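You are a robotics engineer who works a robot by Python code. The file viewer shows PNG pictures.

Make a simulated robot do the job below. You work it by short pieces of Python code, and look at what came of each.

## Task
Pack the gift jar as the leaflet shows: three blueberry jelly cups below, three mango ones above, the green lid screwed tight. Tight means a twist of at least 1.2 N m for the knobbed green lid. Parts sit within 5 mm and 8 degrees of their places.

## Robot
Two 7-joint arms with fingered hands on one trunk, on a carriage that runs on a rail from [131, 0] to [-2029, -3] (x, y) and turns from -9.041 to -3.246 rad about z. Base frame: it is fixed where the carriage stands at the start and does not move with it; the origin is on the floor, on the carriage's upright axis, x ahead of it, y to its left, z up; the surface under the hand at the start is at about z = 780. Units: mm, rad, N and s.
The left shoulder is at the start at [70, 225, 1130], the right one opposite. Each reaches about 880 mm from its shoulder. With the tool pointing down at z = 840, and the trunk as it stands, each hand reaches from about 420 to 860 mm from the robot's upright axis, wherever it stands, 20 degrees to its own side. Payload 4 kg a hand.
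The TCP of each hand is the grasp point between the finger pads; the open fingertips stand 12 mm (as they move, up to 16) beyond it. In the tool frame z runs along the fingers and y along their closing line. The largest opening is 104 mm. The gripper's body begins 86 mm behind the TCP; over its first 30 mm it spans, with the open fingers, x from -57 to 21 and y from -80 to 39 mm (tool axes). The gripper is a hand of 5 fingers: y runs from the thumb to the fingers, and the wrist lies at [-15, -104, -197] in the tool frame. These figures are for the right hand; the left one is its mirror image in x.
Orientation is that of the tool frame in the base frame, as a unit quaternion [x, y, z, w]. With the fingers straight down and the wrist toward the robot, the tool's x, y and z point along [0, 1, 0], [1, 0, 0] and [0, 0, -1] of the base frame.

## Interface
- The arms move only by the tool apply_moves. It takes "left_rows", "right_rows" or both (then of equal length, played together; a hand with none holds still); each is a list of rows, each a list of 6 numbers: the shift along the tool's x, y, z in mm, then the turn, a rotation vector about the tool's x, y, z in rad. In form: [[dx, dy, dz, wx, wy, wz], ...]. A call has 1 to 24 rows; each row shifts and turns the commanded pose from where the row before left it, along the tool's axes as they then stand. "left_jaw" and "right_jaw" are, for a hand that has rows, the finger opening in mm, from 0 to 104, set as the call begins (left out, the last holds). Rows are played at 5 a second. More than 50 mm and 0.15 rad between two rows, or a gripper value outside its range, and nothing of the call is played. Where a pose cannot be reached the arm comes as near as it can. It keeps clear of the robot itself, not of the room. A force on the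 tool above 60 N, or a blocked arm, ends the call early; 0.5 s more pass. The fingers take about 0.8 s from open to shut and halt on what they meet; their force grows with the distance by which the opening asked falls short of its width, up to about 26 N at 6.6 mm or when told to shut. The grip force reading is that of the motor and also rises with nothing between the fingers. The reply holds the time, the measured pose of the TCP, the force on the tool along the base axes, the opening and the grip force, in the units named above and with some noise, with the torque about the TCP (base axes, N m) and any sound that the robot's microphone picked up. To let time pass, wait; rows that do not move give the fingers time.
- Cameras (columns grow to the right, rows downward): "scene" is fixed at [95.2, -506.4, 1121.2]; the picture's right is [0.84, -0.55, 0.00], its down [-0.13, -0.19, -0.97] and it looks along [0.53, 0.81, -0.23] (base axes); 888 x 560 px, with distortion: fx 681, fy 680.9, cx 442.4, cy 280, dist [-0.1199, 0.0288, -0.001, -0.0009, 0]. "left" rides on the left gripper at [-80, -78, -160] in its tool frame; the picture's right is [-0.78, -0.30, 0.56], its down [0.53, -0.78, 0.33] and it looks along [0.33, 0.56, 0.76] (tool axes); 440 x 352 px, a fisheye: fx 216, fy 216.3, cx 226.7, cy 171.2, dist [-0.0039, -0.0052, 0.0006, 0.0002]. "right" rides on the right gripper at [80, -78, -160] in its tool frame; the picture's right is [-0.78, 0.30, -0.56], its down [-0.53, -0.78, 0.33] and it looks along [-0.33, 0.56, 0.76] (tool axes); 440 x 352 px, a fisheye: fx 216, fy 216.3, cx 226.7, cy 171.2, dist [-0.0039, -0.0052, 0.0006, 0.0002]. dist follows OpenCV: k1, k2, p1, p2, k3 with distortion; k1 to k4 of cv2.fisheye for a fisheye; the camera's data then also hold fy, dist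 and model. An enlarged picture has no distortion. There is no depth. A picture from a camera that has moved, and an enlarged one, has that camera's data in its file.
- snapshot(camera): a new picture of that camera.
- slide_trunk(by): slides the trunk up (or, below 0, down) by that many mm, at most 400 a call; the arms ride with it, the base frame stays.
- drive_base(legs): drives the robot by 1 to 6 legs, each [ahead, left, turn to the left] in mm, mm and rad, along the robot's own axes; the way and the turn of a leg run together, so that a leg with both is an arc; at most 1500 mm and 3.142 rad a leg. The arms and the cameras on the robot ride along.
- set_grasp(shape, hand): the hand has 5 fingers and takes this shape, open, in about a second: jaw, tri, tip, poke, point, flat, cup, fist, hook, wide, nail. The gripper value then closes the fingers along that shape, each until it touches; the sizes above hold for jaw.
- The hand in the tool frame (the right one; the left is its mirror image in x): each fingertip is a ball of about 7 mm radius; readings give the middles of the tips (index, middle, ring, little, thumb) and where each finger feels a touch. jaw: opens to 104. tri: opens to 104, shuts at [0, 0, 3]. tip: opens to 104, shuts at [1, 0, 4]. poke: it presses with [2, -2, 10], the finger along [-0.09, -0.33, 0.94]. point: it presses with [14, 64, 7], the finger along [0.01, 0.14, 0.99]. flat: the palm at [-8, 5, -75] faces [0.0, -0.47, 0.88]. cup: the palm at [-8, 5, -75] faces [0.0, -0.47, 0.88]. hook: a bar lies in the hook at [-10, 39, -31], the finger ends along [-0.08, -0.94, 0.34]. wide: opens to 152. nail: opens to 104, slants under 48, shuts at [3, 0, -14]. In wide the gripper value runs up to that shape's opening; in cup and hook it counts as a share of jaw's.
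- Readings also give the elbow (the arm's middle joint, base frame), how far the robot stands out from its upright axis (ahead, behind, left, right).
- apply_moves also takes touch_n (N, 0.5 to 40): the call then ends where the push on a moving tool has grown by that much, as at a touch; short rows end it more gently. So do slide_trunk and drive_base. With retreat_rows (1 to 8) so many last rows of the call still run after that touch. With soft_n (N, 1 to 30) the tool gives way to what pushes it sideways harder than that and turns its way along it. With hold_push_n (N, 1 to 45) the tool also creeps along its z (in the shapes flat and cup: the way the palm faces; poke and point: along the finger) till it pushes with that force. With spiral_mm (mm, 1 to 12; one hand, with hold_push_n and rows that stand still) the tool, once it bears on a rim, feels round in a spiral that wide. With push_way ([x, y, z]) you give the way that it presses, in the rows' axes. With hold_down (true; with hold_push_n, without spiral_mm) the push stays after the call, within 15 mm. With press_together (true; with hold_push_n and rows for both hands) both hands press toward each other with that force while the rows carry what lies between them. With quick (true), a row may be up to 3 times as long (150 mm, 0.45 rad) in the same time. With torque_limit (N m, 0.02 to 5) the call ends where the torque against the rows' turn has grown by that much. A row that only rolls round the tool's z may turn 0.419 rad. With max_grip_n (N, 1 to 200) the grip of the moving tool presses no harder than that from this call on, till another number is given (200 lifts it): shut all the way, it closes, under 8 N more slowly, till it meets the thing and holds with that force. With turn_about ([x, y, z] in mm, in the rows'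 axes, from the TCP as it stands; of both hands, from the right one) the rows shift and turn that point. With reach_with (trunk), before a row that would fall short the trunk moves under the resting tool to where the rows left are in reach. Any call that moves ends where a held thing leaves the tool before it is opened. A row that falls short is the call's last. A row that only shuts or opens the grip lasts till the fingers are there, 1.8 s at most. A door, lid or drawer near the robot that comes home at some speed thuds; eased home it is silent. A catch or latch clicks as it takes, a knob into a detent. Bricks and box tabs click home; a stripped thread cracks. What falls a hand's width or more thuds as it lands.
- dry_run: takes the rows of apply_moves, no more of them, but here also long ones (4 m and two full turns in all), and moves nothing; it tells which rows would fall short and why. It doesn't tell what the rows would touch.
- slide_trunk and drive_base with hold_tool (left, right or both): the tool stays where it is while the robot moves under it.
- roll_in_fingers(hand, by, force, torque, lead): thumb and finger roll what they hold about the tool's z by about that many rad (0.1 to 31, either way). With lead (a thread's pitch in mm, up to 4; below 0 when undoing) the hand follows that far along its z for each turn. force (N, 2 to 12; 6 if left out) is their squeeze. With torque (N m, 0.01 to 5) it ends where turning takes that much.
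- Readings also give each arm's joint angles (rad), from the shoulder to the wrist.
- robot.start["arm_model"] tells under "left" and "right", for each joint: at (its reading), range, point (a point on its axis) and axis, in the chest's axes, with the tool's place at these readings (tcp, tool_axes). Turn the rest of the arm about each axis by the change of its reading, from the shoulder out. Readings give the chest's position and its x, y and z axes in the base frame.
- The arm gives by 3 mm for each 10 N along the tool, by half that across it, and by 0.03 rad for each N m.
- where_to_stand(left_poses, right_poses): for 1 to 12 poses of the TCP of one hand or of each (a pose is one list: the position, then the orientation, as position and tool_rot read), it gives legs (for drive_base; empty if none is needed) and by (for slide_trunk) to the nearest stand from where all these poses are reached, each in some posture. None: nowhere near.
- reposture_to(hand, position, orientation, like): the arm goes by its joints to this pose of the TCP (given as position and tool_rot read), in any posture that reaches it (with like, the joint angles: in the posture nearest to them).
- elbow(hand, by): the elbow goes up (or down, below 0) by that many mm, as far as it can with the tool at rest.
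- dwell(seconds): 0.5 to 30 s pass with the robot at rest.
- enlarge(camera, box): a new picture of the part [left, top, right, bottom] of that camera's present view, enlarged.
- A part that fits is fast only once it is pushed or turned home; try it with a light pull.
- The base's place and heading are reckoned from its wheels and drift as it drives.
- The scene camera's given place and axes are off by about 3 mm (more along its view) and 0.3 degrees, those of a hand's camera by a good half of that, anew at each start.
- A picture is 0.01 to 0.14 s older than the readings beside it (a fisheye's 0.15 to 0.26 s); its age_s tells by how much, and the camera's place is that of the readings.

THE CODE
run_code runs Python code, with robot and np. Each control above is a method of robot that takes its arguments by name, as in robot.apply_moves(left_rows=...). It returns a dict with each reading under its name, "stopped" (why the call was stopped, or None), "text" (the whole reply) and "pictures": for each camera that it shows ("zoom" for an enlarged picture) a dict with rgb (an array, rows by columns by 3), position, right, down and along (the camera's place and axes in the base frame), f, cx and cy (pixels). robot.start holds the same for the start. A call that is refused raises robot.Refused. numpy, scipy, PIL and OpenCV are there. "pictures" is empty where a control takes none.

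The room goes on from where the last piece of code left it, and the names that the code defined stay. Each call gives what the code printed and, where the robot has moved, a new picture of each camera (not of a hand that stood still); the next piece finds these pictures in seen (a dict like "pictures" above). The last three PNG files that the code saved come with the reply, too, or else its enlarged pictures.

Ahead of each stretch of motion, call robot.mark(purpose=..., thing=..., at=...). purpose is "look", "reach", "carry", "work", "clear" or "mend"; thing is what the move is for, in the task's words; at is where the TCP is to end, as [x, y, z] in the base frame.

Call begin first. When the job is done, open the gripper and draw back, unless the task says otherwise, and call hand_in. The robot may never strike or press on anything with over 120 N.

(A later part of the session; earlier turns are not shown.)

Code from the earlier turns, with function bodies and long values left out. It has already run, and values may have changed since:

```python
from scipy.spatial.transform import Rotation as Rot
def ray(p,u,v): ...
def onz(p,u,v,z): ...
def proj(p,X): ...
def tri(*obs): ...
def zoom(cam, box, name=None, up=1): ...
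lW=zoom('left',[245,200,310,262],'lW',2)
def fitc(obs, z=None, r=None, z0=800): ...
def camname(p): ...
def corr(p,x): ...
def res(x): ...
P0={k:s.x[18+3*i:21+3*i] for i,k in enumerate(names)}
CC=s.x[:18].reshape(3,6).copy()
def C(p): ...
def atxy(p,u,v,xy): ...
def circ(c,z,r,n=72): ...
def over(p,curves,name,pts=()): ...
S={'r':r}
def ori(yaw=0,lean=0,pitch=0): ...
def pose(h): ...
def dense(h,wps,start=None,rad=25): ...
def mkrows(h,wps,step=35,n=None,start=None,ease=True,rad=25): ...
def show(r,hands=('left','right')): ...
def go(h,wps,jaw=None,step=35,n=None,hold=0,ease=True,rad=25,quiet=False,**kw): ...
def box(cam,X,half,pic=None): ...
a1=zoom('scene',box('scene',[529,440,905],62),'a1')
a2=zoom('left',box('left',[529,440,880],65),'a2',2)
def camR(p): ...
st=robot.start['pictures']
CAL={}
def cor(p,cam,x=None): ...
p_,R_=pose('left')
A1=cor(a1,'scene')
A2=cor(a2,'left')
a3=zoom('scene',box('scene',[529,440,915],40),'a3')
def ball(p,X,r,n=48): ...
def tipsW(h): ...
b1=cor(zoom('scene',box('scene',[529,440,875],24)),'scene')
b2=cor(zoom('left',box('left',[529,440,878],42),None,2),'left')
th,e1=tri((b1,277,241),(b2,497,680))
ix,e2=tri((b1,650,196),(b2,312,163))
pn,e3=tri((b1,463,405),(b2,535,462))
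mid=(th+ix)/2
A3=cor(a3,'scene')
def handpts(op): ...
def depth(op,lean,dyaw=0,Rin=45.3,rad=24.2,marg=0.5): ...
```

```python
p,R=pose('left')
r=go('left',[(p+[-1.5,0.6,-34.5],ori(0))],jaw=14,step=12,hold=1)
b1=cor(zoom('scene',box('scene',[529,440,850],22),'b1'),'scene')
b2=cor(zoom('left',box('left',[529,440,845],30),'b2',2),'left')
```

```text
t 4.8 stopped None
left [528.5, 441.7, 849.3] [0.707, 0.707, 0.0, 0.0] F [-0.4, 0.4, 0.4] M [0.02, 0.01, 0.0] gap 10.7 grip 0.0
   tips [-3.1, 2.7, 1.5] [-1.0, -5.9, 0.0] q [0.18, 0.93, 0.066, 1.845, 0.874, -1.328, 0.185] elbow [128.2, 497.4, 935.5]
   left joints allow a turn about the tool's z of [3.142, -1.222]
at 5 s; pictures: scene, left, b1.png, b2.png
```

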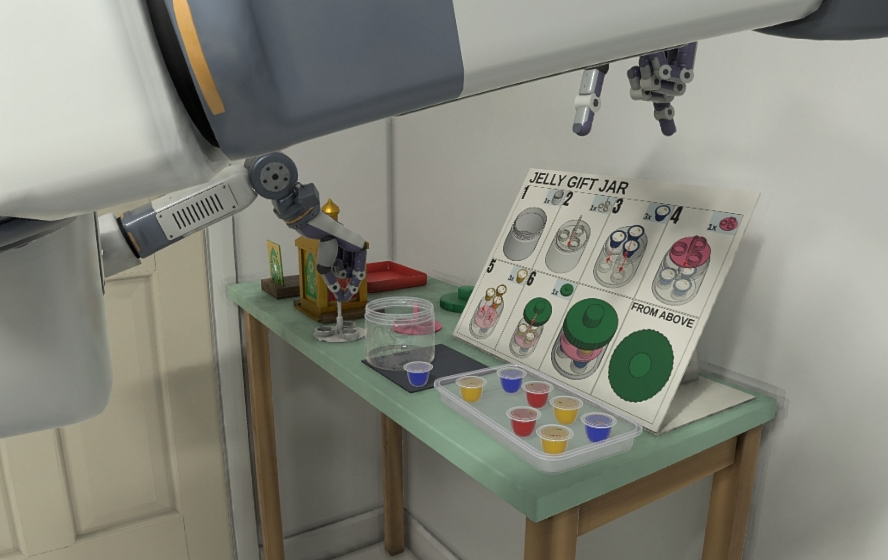

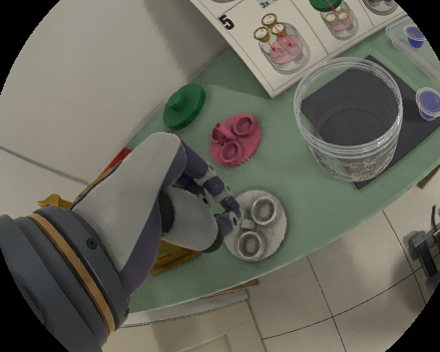

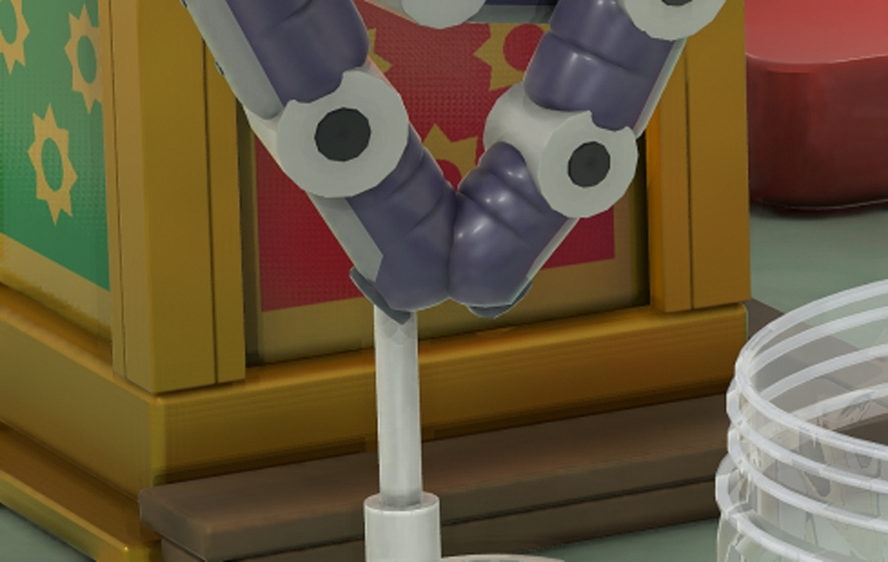

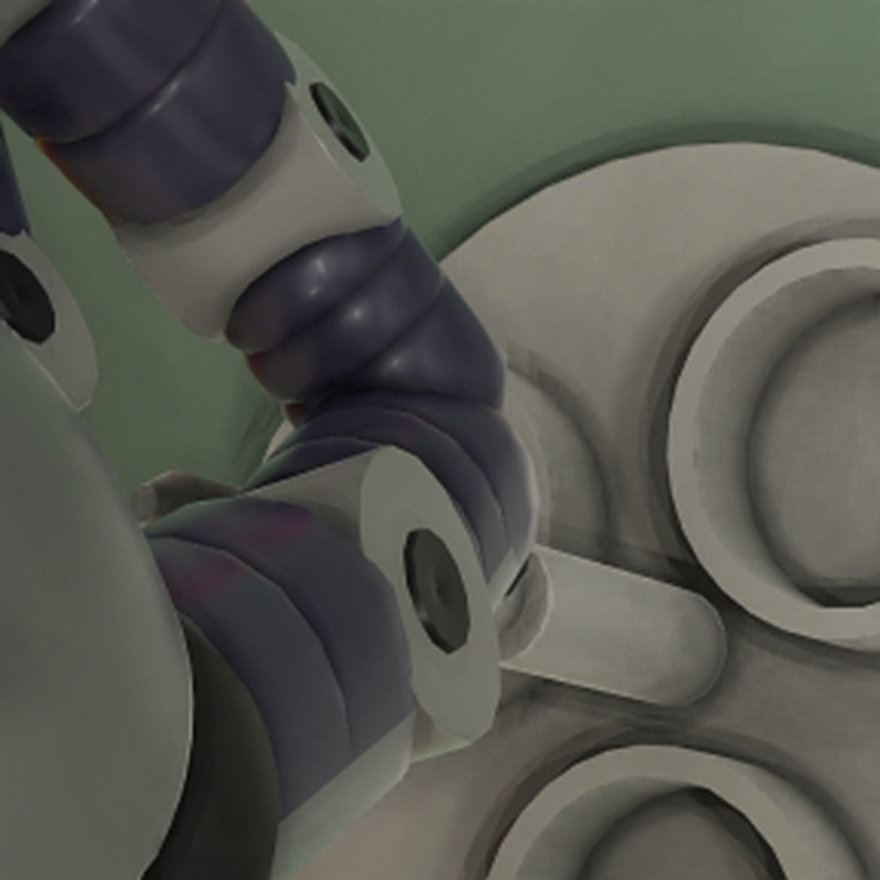

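```python
print(r['text'])
b3=cor(zoom('scene',box('scene',[529,445,835],42),'b3'),'scene')
b4=cor(zoom('left',box('left',[529,450,800],45),'b4',2),'left')
```

```text
time_s: 4.8
left_position: [528.5, 441.7, 849.3]
left_tool_rot: [0.707, 0.707, 0.0, 0.0]
left_contact_force: [-0.4, 0.4, 0.4]
left_moment: [0.02, 0.01, 0.0]
left_finger_gap: 10.7
left_gripper_force: 0.0
left_shape: tip
left_fingertips: [[-3.1, 2.7, 1.5], [9.2, -4.0, -51.7], [24.3, -6.3, -59.6], [35.7, -7.7, -64.9], [-1.0, -5.9, 0.0]]
left_joint angles: [0.18, 0.93, 0.066, 1.845, 0.874, -1.328, 0.185]
left_elbow: [128.2, 497.4, 935.5]
right_position: [583.7, -71.0, 1119.9]
right_tool_rot: [0.707, 0.707, 0.0, 0.0]
right_contact_force: [-0.3, -0.2, 0.2]
right_moment: [-0.03, 0.01, -0.02]
right_finger_gap: 103.6
right_gripper_force: 0.0
right_shape: tip
right_fingertips: [[0.8, 58.3, 2.1], [-9.2, -4.1, -46.6], [-25.4, -7.5, -55.9], [-36.1, -8.1, -61.2], [0.3, -59.8, 1.4]]
right_joint angles: [1.817, 0.492, -1.337, 1.684, -1.915, 1.646, -2.004]
right_elbow: [367.8, -367.4, 1207.2]
left joints allow a turn about the tool's z of: [3.142, -1.222]
trunk travel left (down, up): [-625.0, 315.0]
robot x, y, heading: [2.0, 3.8, 0.002]
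stands out: [651.0, 2249.0, 571.0, 439.0]
chest position: [0.0, 0.2, 1131.2]
chest axes: [[1.0, 0.0, 0.0], [0.0, 1.0, 0.0], [0.0, 0.0, 1.0]]
at 5 s; pictures: b3.png, b4.png
```

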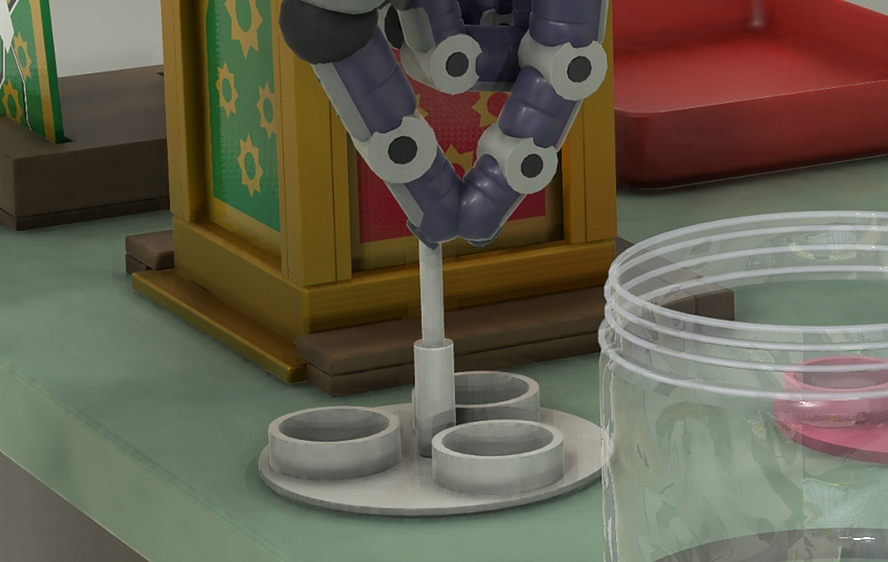

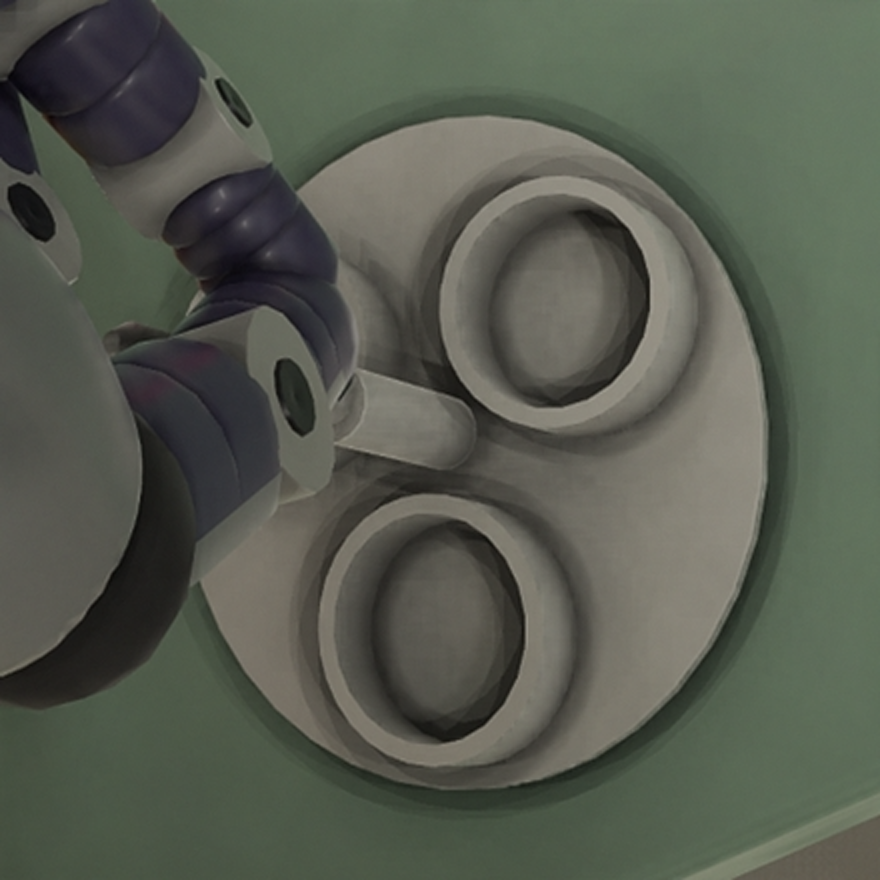

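```python
print('disc',fitc([(b4,[(490,115),(765,430),(470,787),(680,215),(700,660),(320,170),(260,680)]),(b3,[(259,465),(420,509),(330,500),(520,499),(560,412)])]))
print('ringA',fitc([(b4,[(565,177),(440,305),(545,428),(670,295)]),(b3,[(433,443),(565,440),(500,420),(498,462)])]))
print('ringB',fitc([(b4,[(440,494),(319,630),(435,767),(548,625)]),(b3,[(269,426),(401,424),(335,406),(335,445)])]))
print('shoulder',tri((b3,434,343),(b4,333,408)))
print('pintop', onz(b4,118,338,852.6))
th,e1=tri((b1,408,260),(b2,455,480)); ix,e2=tri((b1,490,257),(b2,435,380)); print(th,ix,e1,e2)
p_,R_=pose('left'); print(p_, b2['position']-[-78,-80,160])
for nm,u,v in [('thIP',(342,133),(436,590)),('ixDIP',(588,164),(339,121))]:
    X,e=tri((b1,*u),(b2,*v)); print(nm,X,R_.inv().apply(X-p_),e)
```

```text
disc (array([528.24, 453.04, 784.93,  42.25]), 0.71)
ringA (array([533.28, 430.13, 793.39,  15.82]), 0.63)
ringB (array([504.69, 461.05, 793.96,  15.69]), 0.45)
shoulder (array([527.85, 454.31, 812.53]), [0.33, 0.33])
pintop [530.54 455.85 852.6 ]
[521.98 436.82 849.  ] [530.92 435.98 847.74] [0.43, 0.43] [1.22, 1.22]
[528.5 441.7 849.3] [527.71 440.56 850.64]
thIP [509.85 431.08 867.68] [-10.62 -18.65 -18.38] [0.87, 0.87]
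ixDIP [543.2  430.87 859.32] [-10.83  14.7  -10.02] [0.32, 0.32]
at 5 s; pictures: none, as the robot has not moved
```

```python
print('left only',fitc([(b4,[(490,115),(765,430),(470,787),(680,215),(700,660),(320,170),(260,680)])],z=782.5),fitc([(b4,[(565,177),(440,305),(545,428),(670,295)])],z=791),fitc([(b4,[(440,494),(319,630),(435,767),(548,625)])],z=791))
print('scene only',fitc([(b3,[(433,443),(565,440),(500,420),(498,462)])],z=791),fitc([(b3,[(269,426),(401,424),(335,406),(335,445)])],z=791))
c1=cor(zoom('left',[200,60,420,200],None,2),'left')
over(c1,[circ([656.8,431.8],782.5,43),circ([549.8,301.5],863.3,48)],'o1',[P0[k] for k in('m1','m2','m3','m4','lc','pk')])
c2=cor(zoom('scene',[300,270,400,360]),'scene')
over(c2,[circ([528.2,453],782.5,43),circ([528.2,453],780,43),circ([549.8,301.5],863.3,48)],'o2',[P0[k] for k in('m1','m2','m3','m4','lc','pk')])
c3=zoom('left',box('left',[529,452,850],16),'c3',2)
```

```text
left only (array([529.59, 453.9 , 782.5 ,  42.74]), 0.41) (array([534.9 , 430.68, 791.  ,  15.75]), 0.08) (array([506.05, 462.21, 791.  ,  15.84]), 0.01)
scene only (array([535.86, 437.2 , 791.  ,  16.17]), 0.44) (array([507.77, 469.98, 791.  ,  15.88]), 0.01)
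at 5 s; pictures: o1.png, o2.png, c3.png
```

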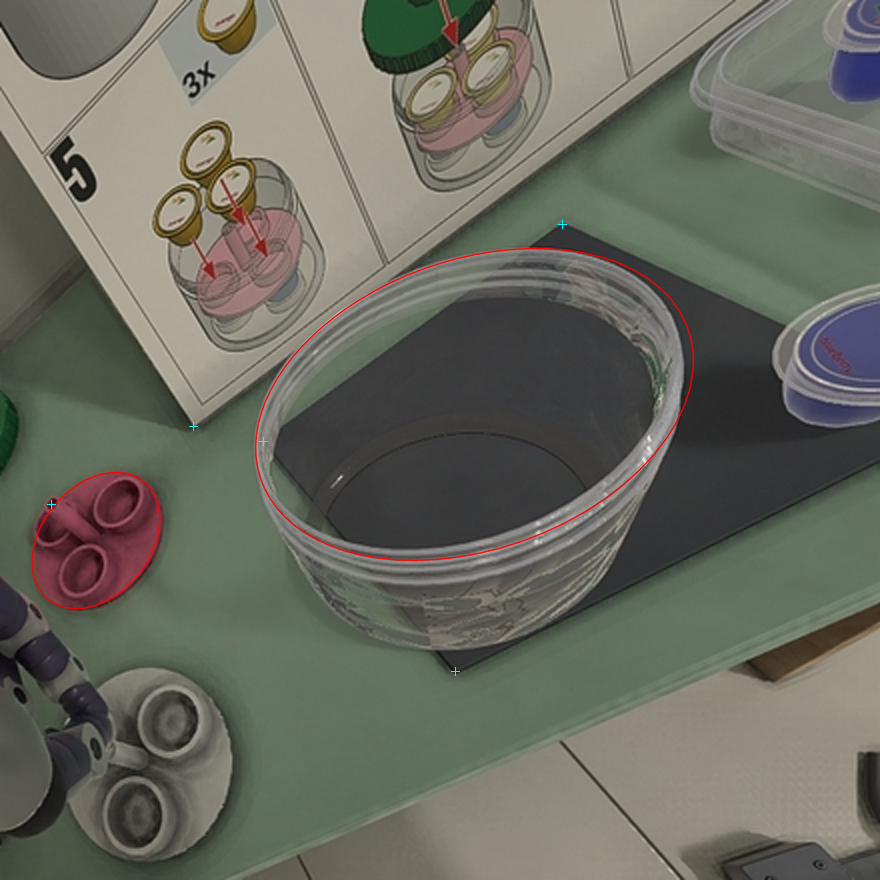

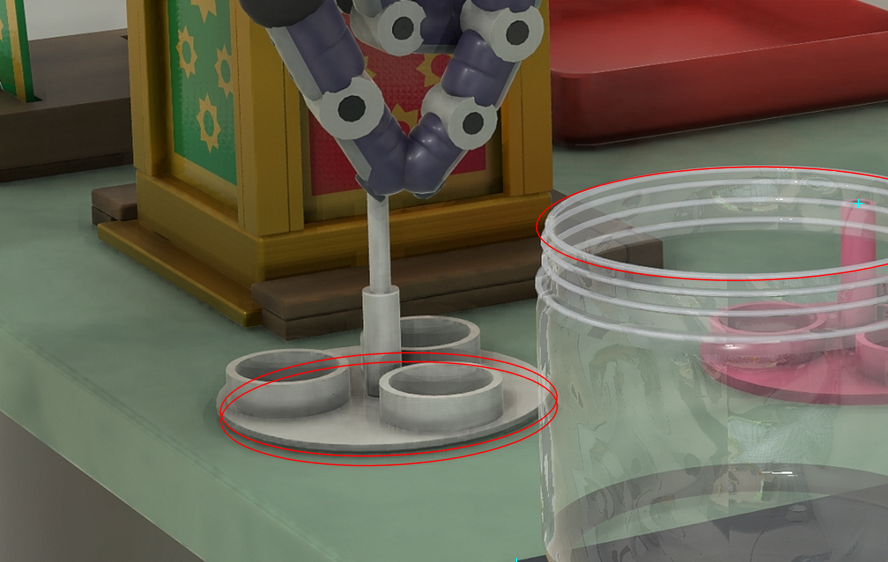

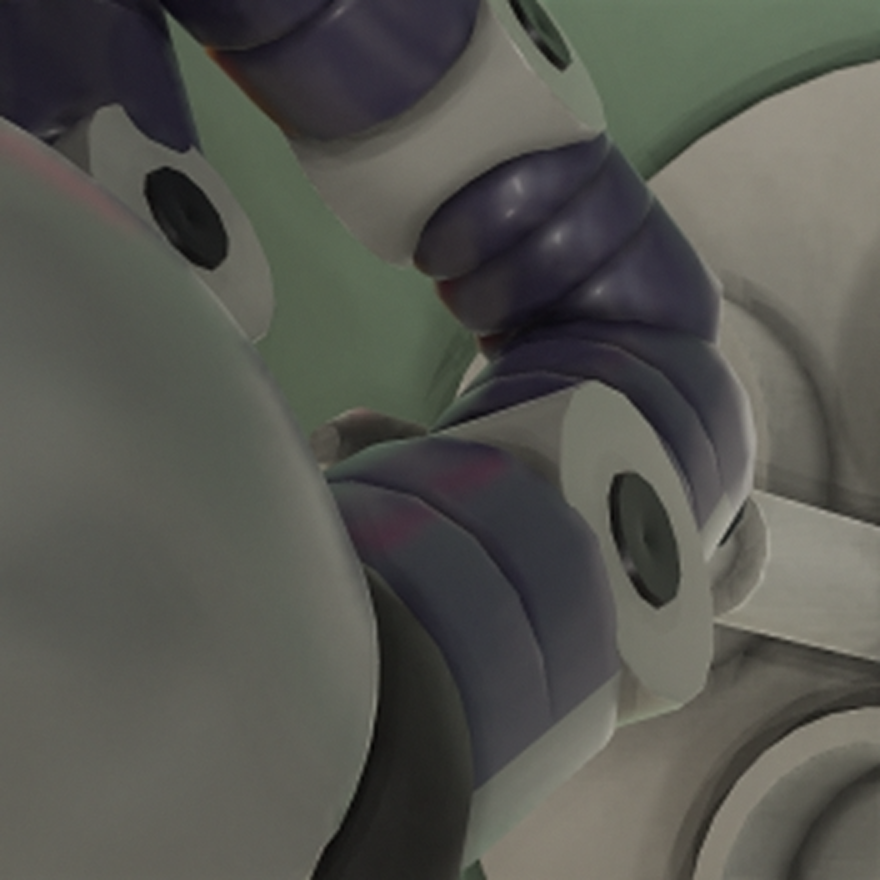

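```python
r=robot.dwell(seconds=0.5); S['r']=r; show(r,('left',))
b3=cor(zoom('scene',box('scene',[529,445,835],42),'b3'),'scene')
b4=cor(zoom('left',box('left',[529,450,800],45),'b4',2),'left')
print(b3['age_s'],b4['age_s'])
```

```text
t 5.3 stopped None
left [528.5, 441.8, 849.5] [0.707, 0.707, 0.0, 0.0] F [-0.4, -0.1, 1.0] M [0.0, 0.05, 0.03] gap 11.7 grip 0.0
   tips [-0.6, 12.7, 4.2] [-0.4, -14.8, 2.9] q [0.18, 0.93, 0.066, 1.845, 0.874, -1.328, 0.185] elbow [128.2, 497.4, 935.5]
   left_mean force [-0.12, -0.22, -0.18]
   right_mean force [0.02, 0.14, -0.11]
0.041 0.209
at 5 s; pictures: scene, b3.png, b4.png
```

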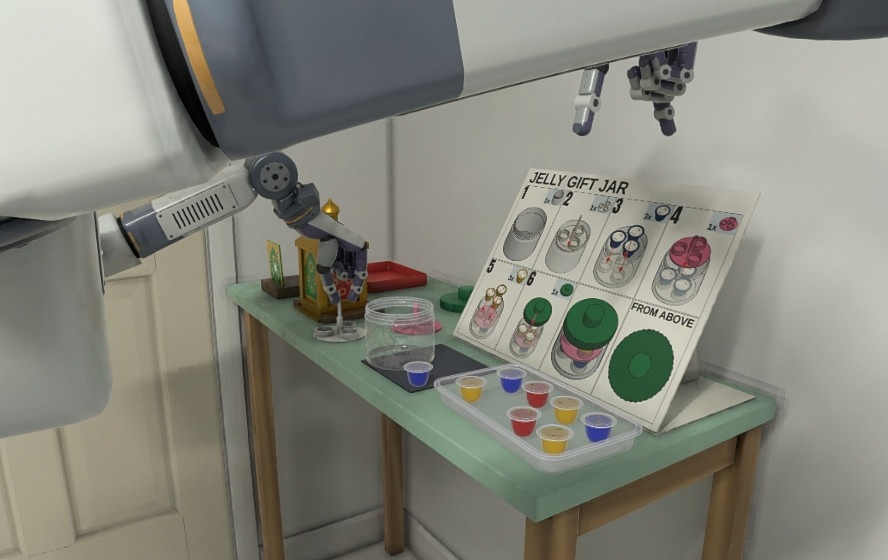

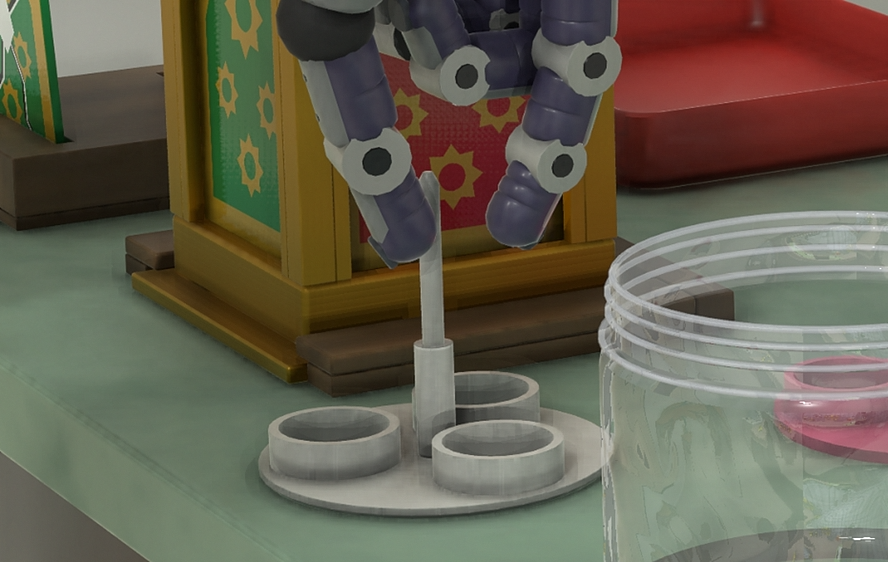

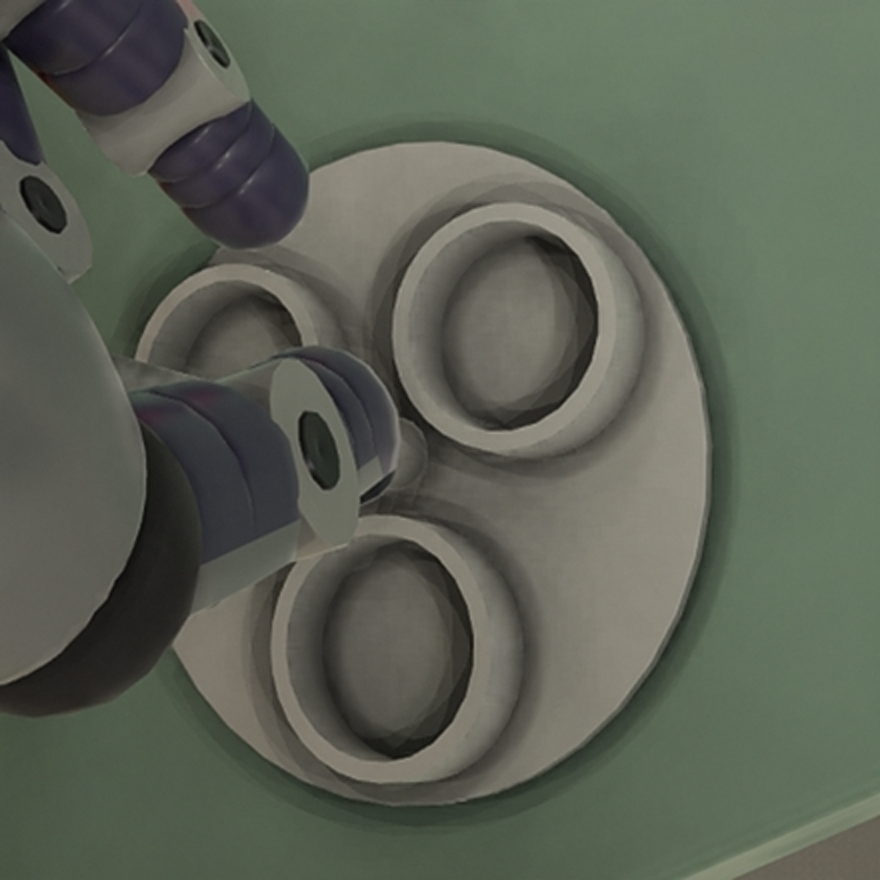

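```python
W,e=fitc([(b4,[(440,141),(707,450),(415,802),(620,230),(650,670),(330,160),(230,725)]),(b3,[(259,465),(420,509),(330,500),(520,499),(560,412)])]);print('disc',W,e)
rA_=fitc([(b4,[(515,202),(393,330),(495,453),(617,320)]),(b3,[(433,443),(565,440),(500,420),(498,462)])]);print(rA_)
rB_=fitc([(b4,[(395,515),(272,650),(385,783),(494,645)]),(b3,[(269,426),(401,424),(335,406),(335,445)])]);print(rB_)
b1=cor(zoom('scene',box('scene',[529,445,850],22),None),'scene')
b2=cor(zoom('left',box('left',[529,442,845],26),None,2),'left')
over(b1,[ball(b1,X,7) for X in tipsW('left')],'o1',[[W[0],W[1],852.6]])
over(b2,[ball(b2,X,7) for X in tipsW('left')],'o2',[[W[0],W[1],852.6]])
```

```text
disc [530.62 461.99 782.18  42.79] 0.51
(array([535.91, 438.27, 790.67,  16.02]), 0.47)
(array([507.2 , 469.56, 791.18,  15.82]), 0.26)
at 5 s; pictures: o1.png, o2.png
```

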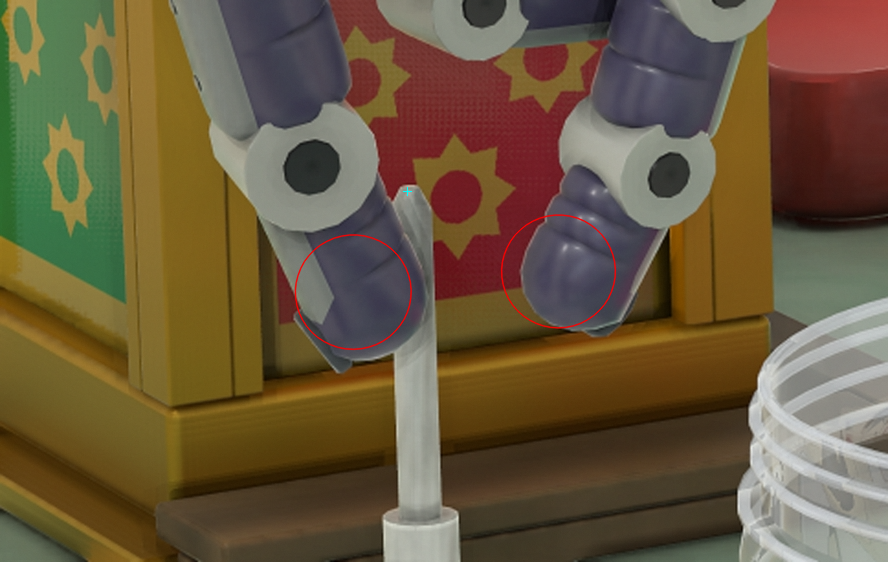

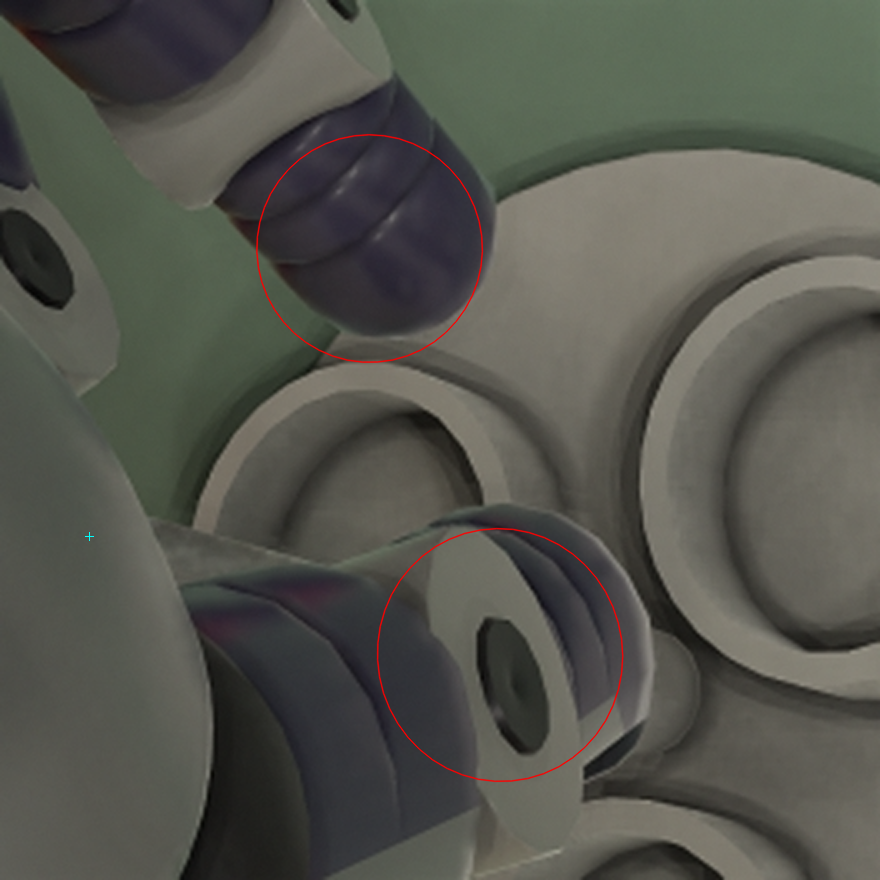

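```python
th,e1=tri((b1,368,303),(b2,525,632)); ix,e2=tri((b1,577,272),(b2,388,228)); mid=(th+ix)/2
p,R=pose('left'); print(th,ix,e1,e2,'mid',mid,'mid-tcp',mid-p)
pinxy=atxy(b1,410,186,W[:2]); print('pin',pinxy)
d=np.array([pinxy[0]-mid[0],pinxy[1]-mid[1]+0.3,0]); print(d)
robot.mark(purpose='mend',thing='white carrier',at=list(map(float,p+d)))
r=go('left',[(p+d,ori(0))],jaw=26,n=4,hold=2,max_grip_n=4)
b1=cor(zoom('scene',box('scene',[530,462,850],22),'b1'),'scene')
b2=cor(zoom('left',box('left',[530,462,845],26),'b2',2),'left')
```

```text
[514.8  440.02 845.21] [542.37 439.52 845.1 ] [0.19, 0.19] [0.55, 0.55] mid [528.59 439.77 845.15] mid-tcp [ 0.09 -2.03 -4.35]
pin [530.96 461.84 853.13]
[ 2.37 22.37  0.  ]
t 6.6 stopped None
left [530.2, 463.6, 851.4] [0.707, 0.707, 0.0, 0.0] F [0.4, -0.4, 0.7] M [0.01, 0.01, -0.01] gap 22.8 grip 0.1
   tips [0.4, 20.2, 3.4] [0.1, -20.9, 3.4] q [0.175, 0.949, 0.093, 1.791, 0.913, -1.306, 0.129] elbow [126.1, 502.1, 938.5]
   left_mean force [-0.08, 0.15, 0.03]
   right_mean force [-0.33, -0.13, -0.02]
   left joints allow a turn about the tool's z of [2.967, -1.396]
at 7 s; pictures: scene, left, b1.png, b2.png
```

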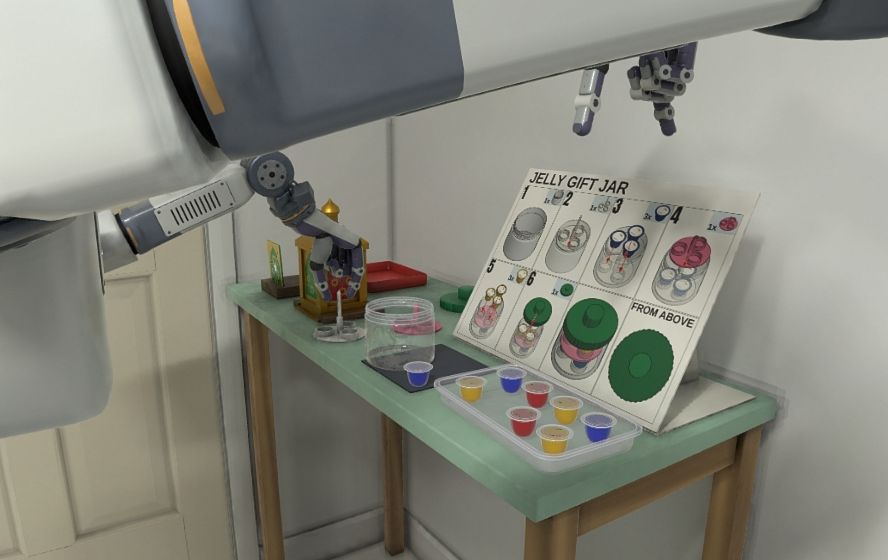

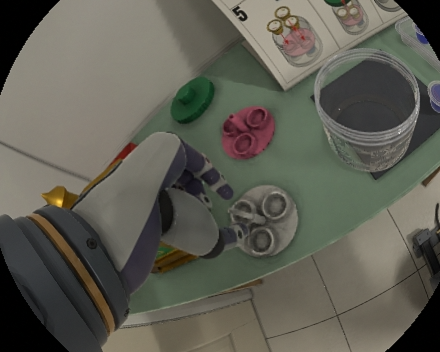

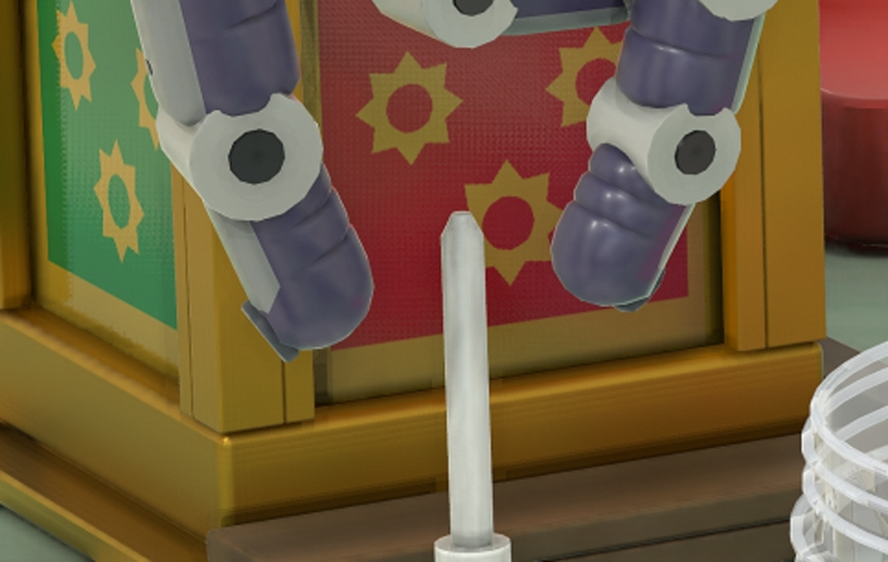

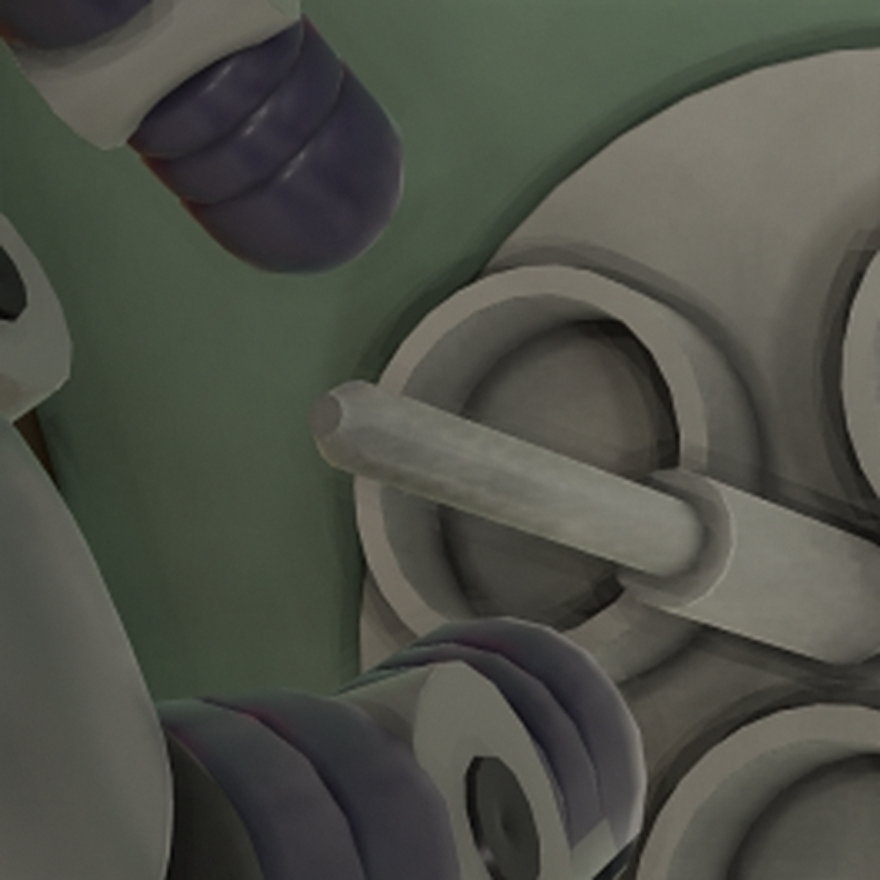

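```python
th,e1=tri((b1,315,292),(b2,517,745)); ix,e2=tri((b1,607,250),(b2,298,165)); pn,e3=tri((b1,461,213),(b2,329,413)); mid=(th+ix)/2
p,R=pose('left'); print(th,ix,pn,e1,e2,e3,'mid-tcp',mid-p,'pin-mid',pn-mid, 'cam tcp',b2['position']-[-78,-80,160])
```

```text
[510.18 462.18 845.48] [550.43 463.31 844.72] [530.5  463.04 852.47] [0.77, 0.77] [0.91, 0.91] [0.84, 0.84] mid-tcp [ 0.1  -0.86 -6.3 ] pin-mid [0.2  0.3  7.37] cam tcp [528.71 463.46 850.54]
at 7 s; pictures: none, as the robot has not moved
```

```python
robot.mark(purpose='reach',thing='white carrier',at=[530.2,463.6,850])
r=robot.apply_moves(left_rows=[[0,0,1.5,0,0,0],[0]*6,[0]*6,[0]*6,[0]*6],left_jaw=0,max_grip_n=4); S['r']=r; show(r,('left',))
b1=cor(zoom('scene',box('scene',[530,462,825],40),'b1'),'scene')
b2=cor(zoom('left',box('left',[530,462,825],36),'b2',2),'left')
```

```text
t 8.1 stopped None
left [529.3, 463.7, 848.8] [0.707, 0.707, 0.0, 0.0] F [0.0, 0.6, -0.7] M [0.04, -0.02, -0.02] gap 0.0 grip 4.8
   tips [-0.3, 6.1, 4.2] [-0.3, -9.4, 2.9] q [0.173, 0.948, 0.093, 1.789, 0.911, -1.302, 0.129] elbow [122.8, 502.2, 938.9]
   left_mean force [-0.2, 0.06, -0.01]
   left_touch [[-0.7, 0.8, 4.4], None, None, None, [-0.2, -3.9, 2.3]]
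   right_mean force [-0.02, -0.18, -0.04]
   left joints allow a turn about the tool's z of [2.967, -1.396]
at 8 s; pictures: scene, left, b1.png, b2.png
```

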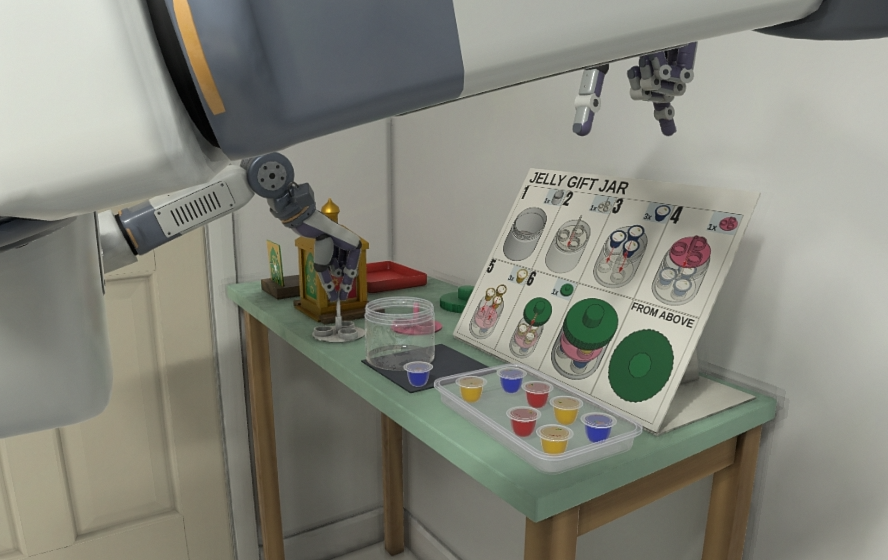

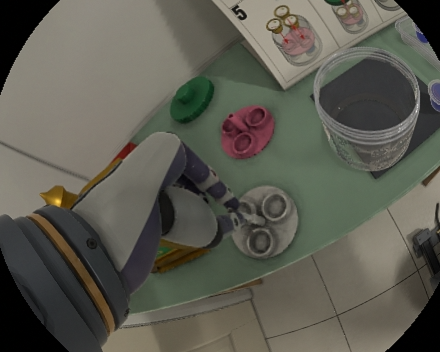

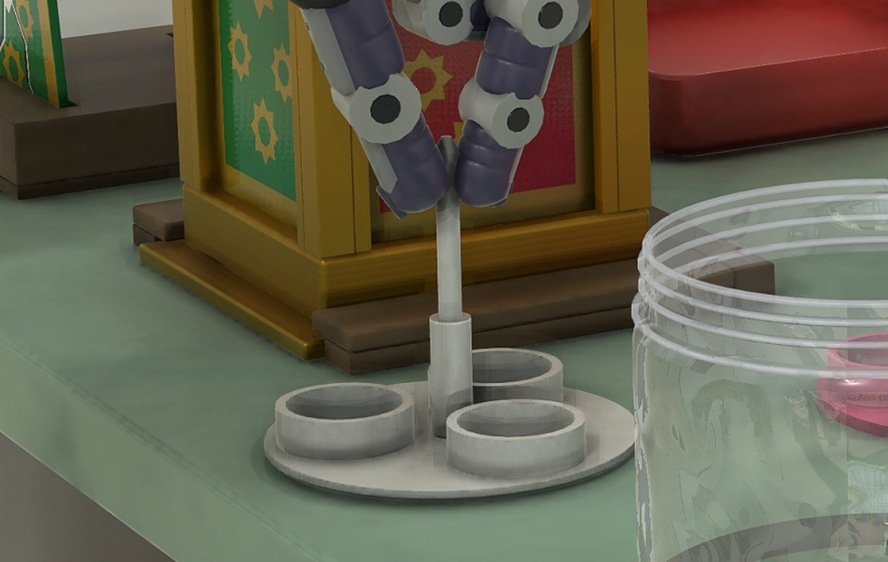

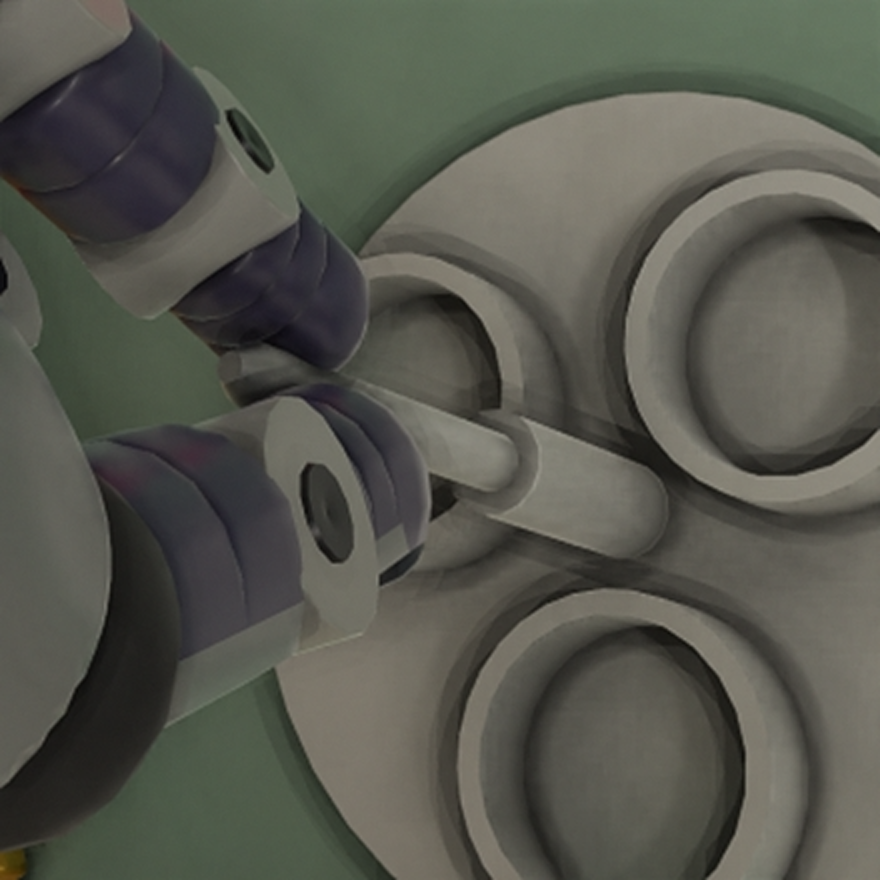

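```python
JC=np.array([549.8,301.5])
def PZ(pos,R): return [float(x) for x in list(pos)+list(R.as_quat())]
def ringpose(yaw,side,z=868):
    a=np.radians(yaw+90*side); return PZ([JC[0]+24.7*np.cos(a),JC[1]+24.7*np.sin(a),z],ori(yaw))
for yaw in(-67,-47,-30,-7,13,53,73,93,113,133):
    q=robot.where_to_stand(right_poses=[ringpose(yaw,1),ringpose(yaw,-1)]); print(yaw,q['text'].replace('\n',' | '))
for yaw in(0,-30,30,60):
    q=robot.where_to_stand(left_poses=[PZ([808,498,810],ori(yaw))]); print('lid',yaw,q['text'].replace('\n',' | '))
AM=robot.start['arm_model']
def fk(h,q,chest=(0,0,1130),hd=0):
    m=AM[h]; T=np.eye(4); pts=[]
    for i in range(7):
        ax=np.array(m['axis'][i]);ax/=np.linalg.norm(ax);pt=np.array(m['point'][i])
        pts.append(T[:3,:3]@pt+T[:3,3])
        Rm=Rot.from_rotvec(ax*(q[i]-m['at'][i])).as_matrix(); A=np.eye(4);A[:3,:3]=Rm;A[:3,3]=pt-Rm@pt; T=T@A
    Rc=Rot.from_euler('z',hd).as_matrix()
    p=Rc@(T[:3,:3]@np.array(m['tcp'])+T[:3,3])+chest
    return p,Rot.from_matrix(Rc@T[:3,:3]@np.array(m['tool_axes']).T),np.array(pts)@Rc.T+chest
p,Rr,pts_=fk('left',S['r']['left_joint angles']);print(p,Rr.as_quat(),pts_)
```

```text
-67 legs: [[73.7, 0.1, 0.0], [0.0, 0.0, 1.047]] | by: 0.0
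-47 legs: [[0.0, 0.0, 1.047]] | by: 0.0
-30 legs: [[0.0, 0.0, 1.047]] | by: 0.0
-7 legs: [[73.7, 0.1, 0.0], [0.0, 0.0, 0.524]] | by: 0.0
13 legs: [[0.0, 0.0, 0.524]] | by: 0.0
53 legs: [[131.0, 0.2, 0.0]] | by: 0.0
73 legs: [[73.7, 0.1, 0.0], [0.0, 0.0, 0.262]] | by: 0.0
93 legs: [[131.0, 0.2, 0.0], [0.0, 0.0, 0.262]] | by: 0.0
113 legs: [[131.0, 0.2, 0.0], [0.0, 0.0, 0.524]] | by: 0.0
133 legs: [[0.0, 0.0, 1.047]] | by: 0.0
lid 0 legs: [[131.0, 0.2, 0.0], [0.0, 0.0, -0.524]] | by: -100.0
lid -30 legs: [[131.0, 0.2, 0.0], [0.0, 0.0, -0.262]] | by: -100.0
lid 30 legs: [[131.0, 0.2, 0.0], [0.0, 0.0, -0.262]] | by: -100.0
lid 60 legs: [[131.0, 0.2, 0.0], [0.0, 0.0, -0.262]] | by: -100.0
[529.68 464.01 848.9 ] [0.71 0.71 0.   0.  ] [[  70.    155.   1130.  ]
 [  70.    225.   1130.  ]
 [  80.29  307.85 1071.41]
 [ 123.49  502.2   939.53]
 [ 224.16  505.7   966.73]
 [ 425.    479.02 1045.96]
 [ 458.16  479.05 1002.1 ]]
at 8 s; pictures: scene
```

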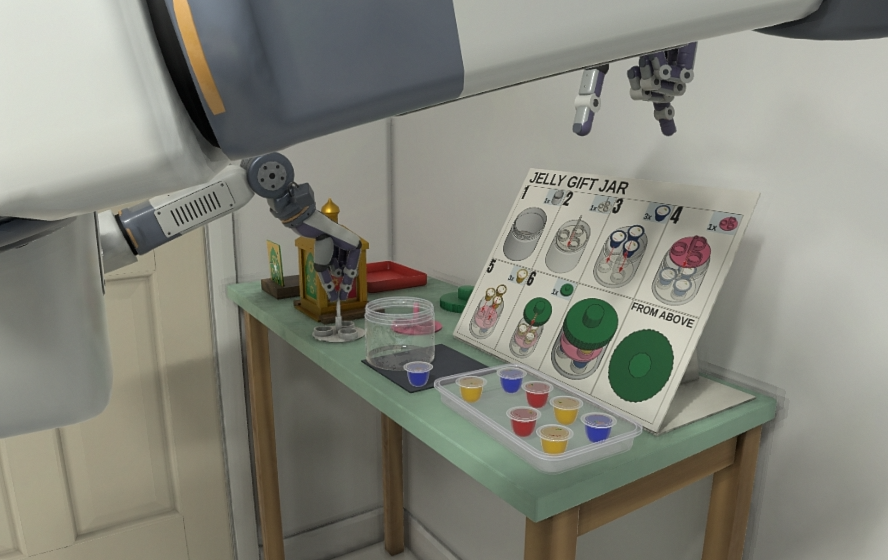

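```python
robot.mark(purpose='carry',thing='white carrier',at=[549.8,302,852])
p,R=pose('left')
r=go('left',[(p+[0,0,45],ori(0)),([535,425,950],ori(-3)),([549.5,330,950],ori(-9)),([549.6,302.2,939],ori(-10))],step=20,hold=3,rad=20)
b1=cor(zoom('scene',box('scene',[550,301,885],50),'b1'),'scene')
b2=cor(zoom('left',box('left',[550,301,870],56),'b2',2),'left')
```

```text
t 11.7 stopped None
left [550.3, 301.1, 939.3] [0.766, 0.642, 0.001, 0.0] F [-0.2, 0.2, -0.7] M [0.0, -0.03, -0.01] gap 0.0 grip 4.4
   tips [-0.3, 6.1, 4.2] [-0.3, -9.4, 2.9] q [0.632, 0.819, -0.269, 1.983, 0.873, -1.611, 0.344] elbow [225.5, 472.5, 953.1]
   left_mean force [-0.06, -0.22, -0.09]
   left_touch [[-1.0, 0.8, 4.3], None, None, None, [-0.1, -3.8, 4.0]]
   right_mean force [0.0, 0.21, 0.03]
   left joints allow a turn about the tool's z of [3.316, -2.443]
at 12 s; pictures: scene, left, b1.png, b2.png
```

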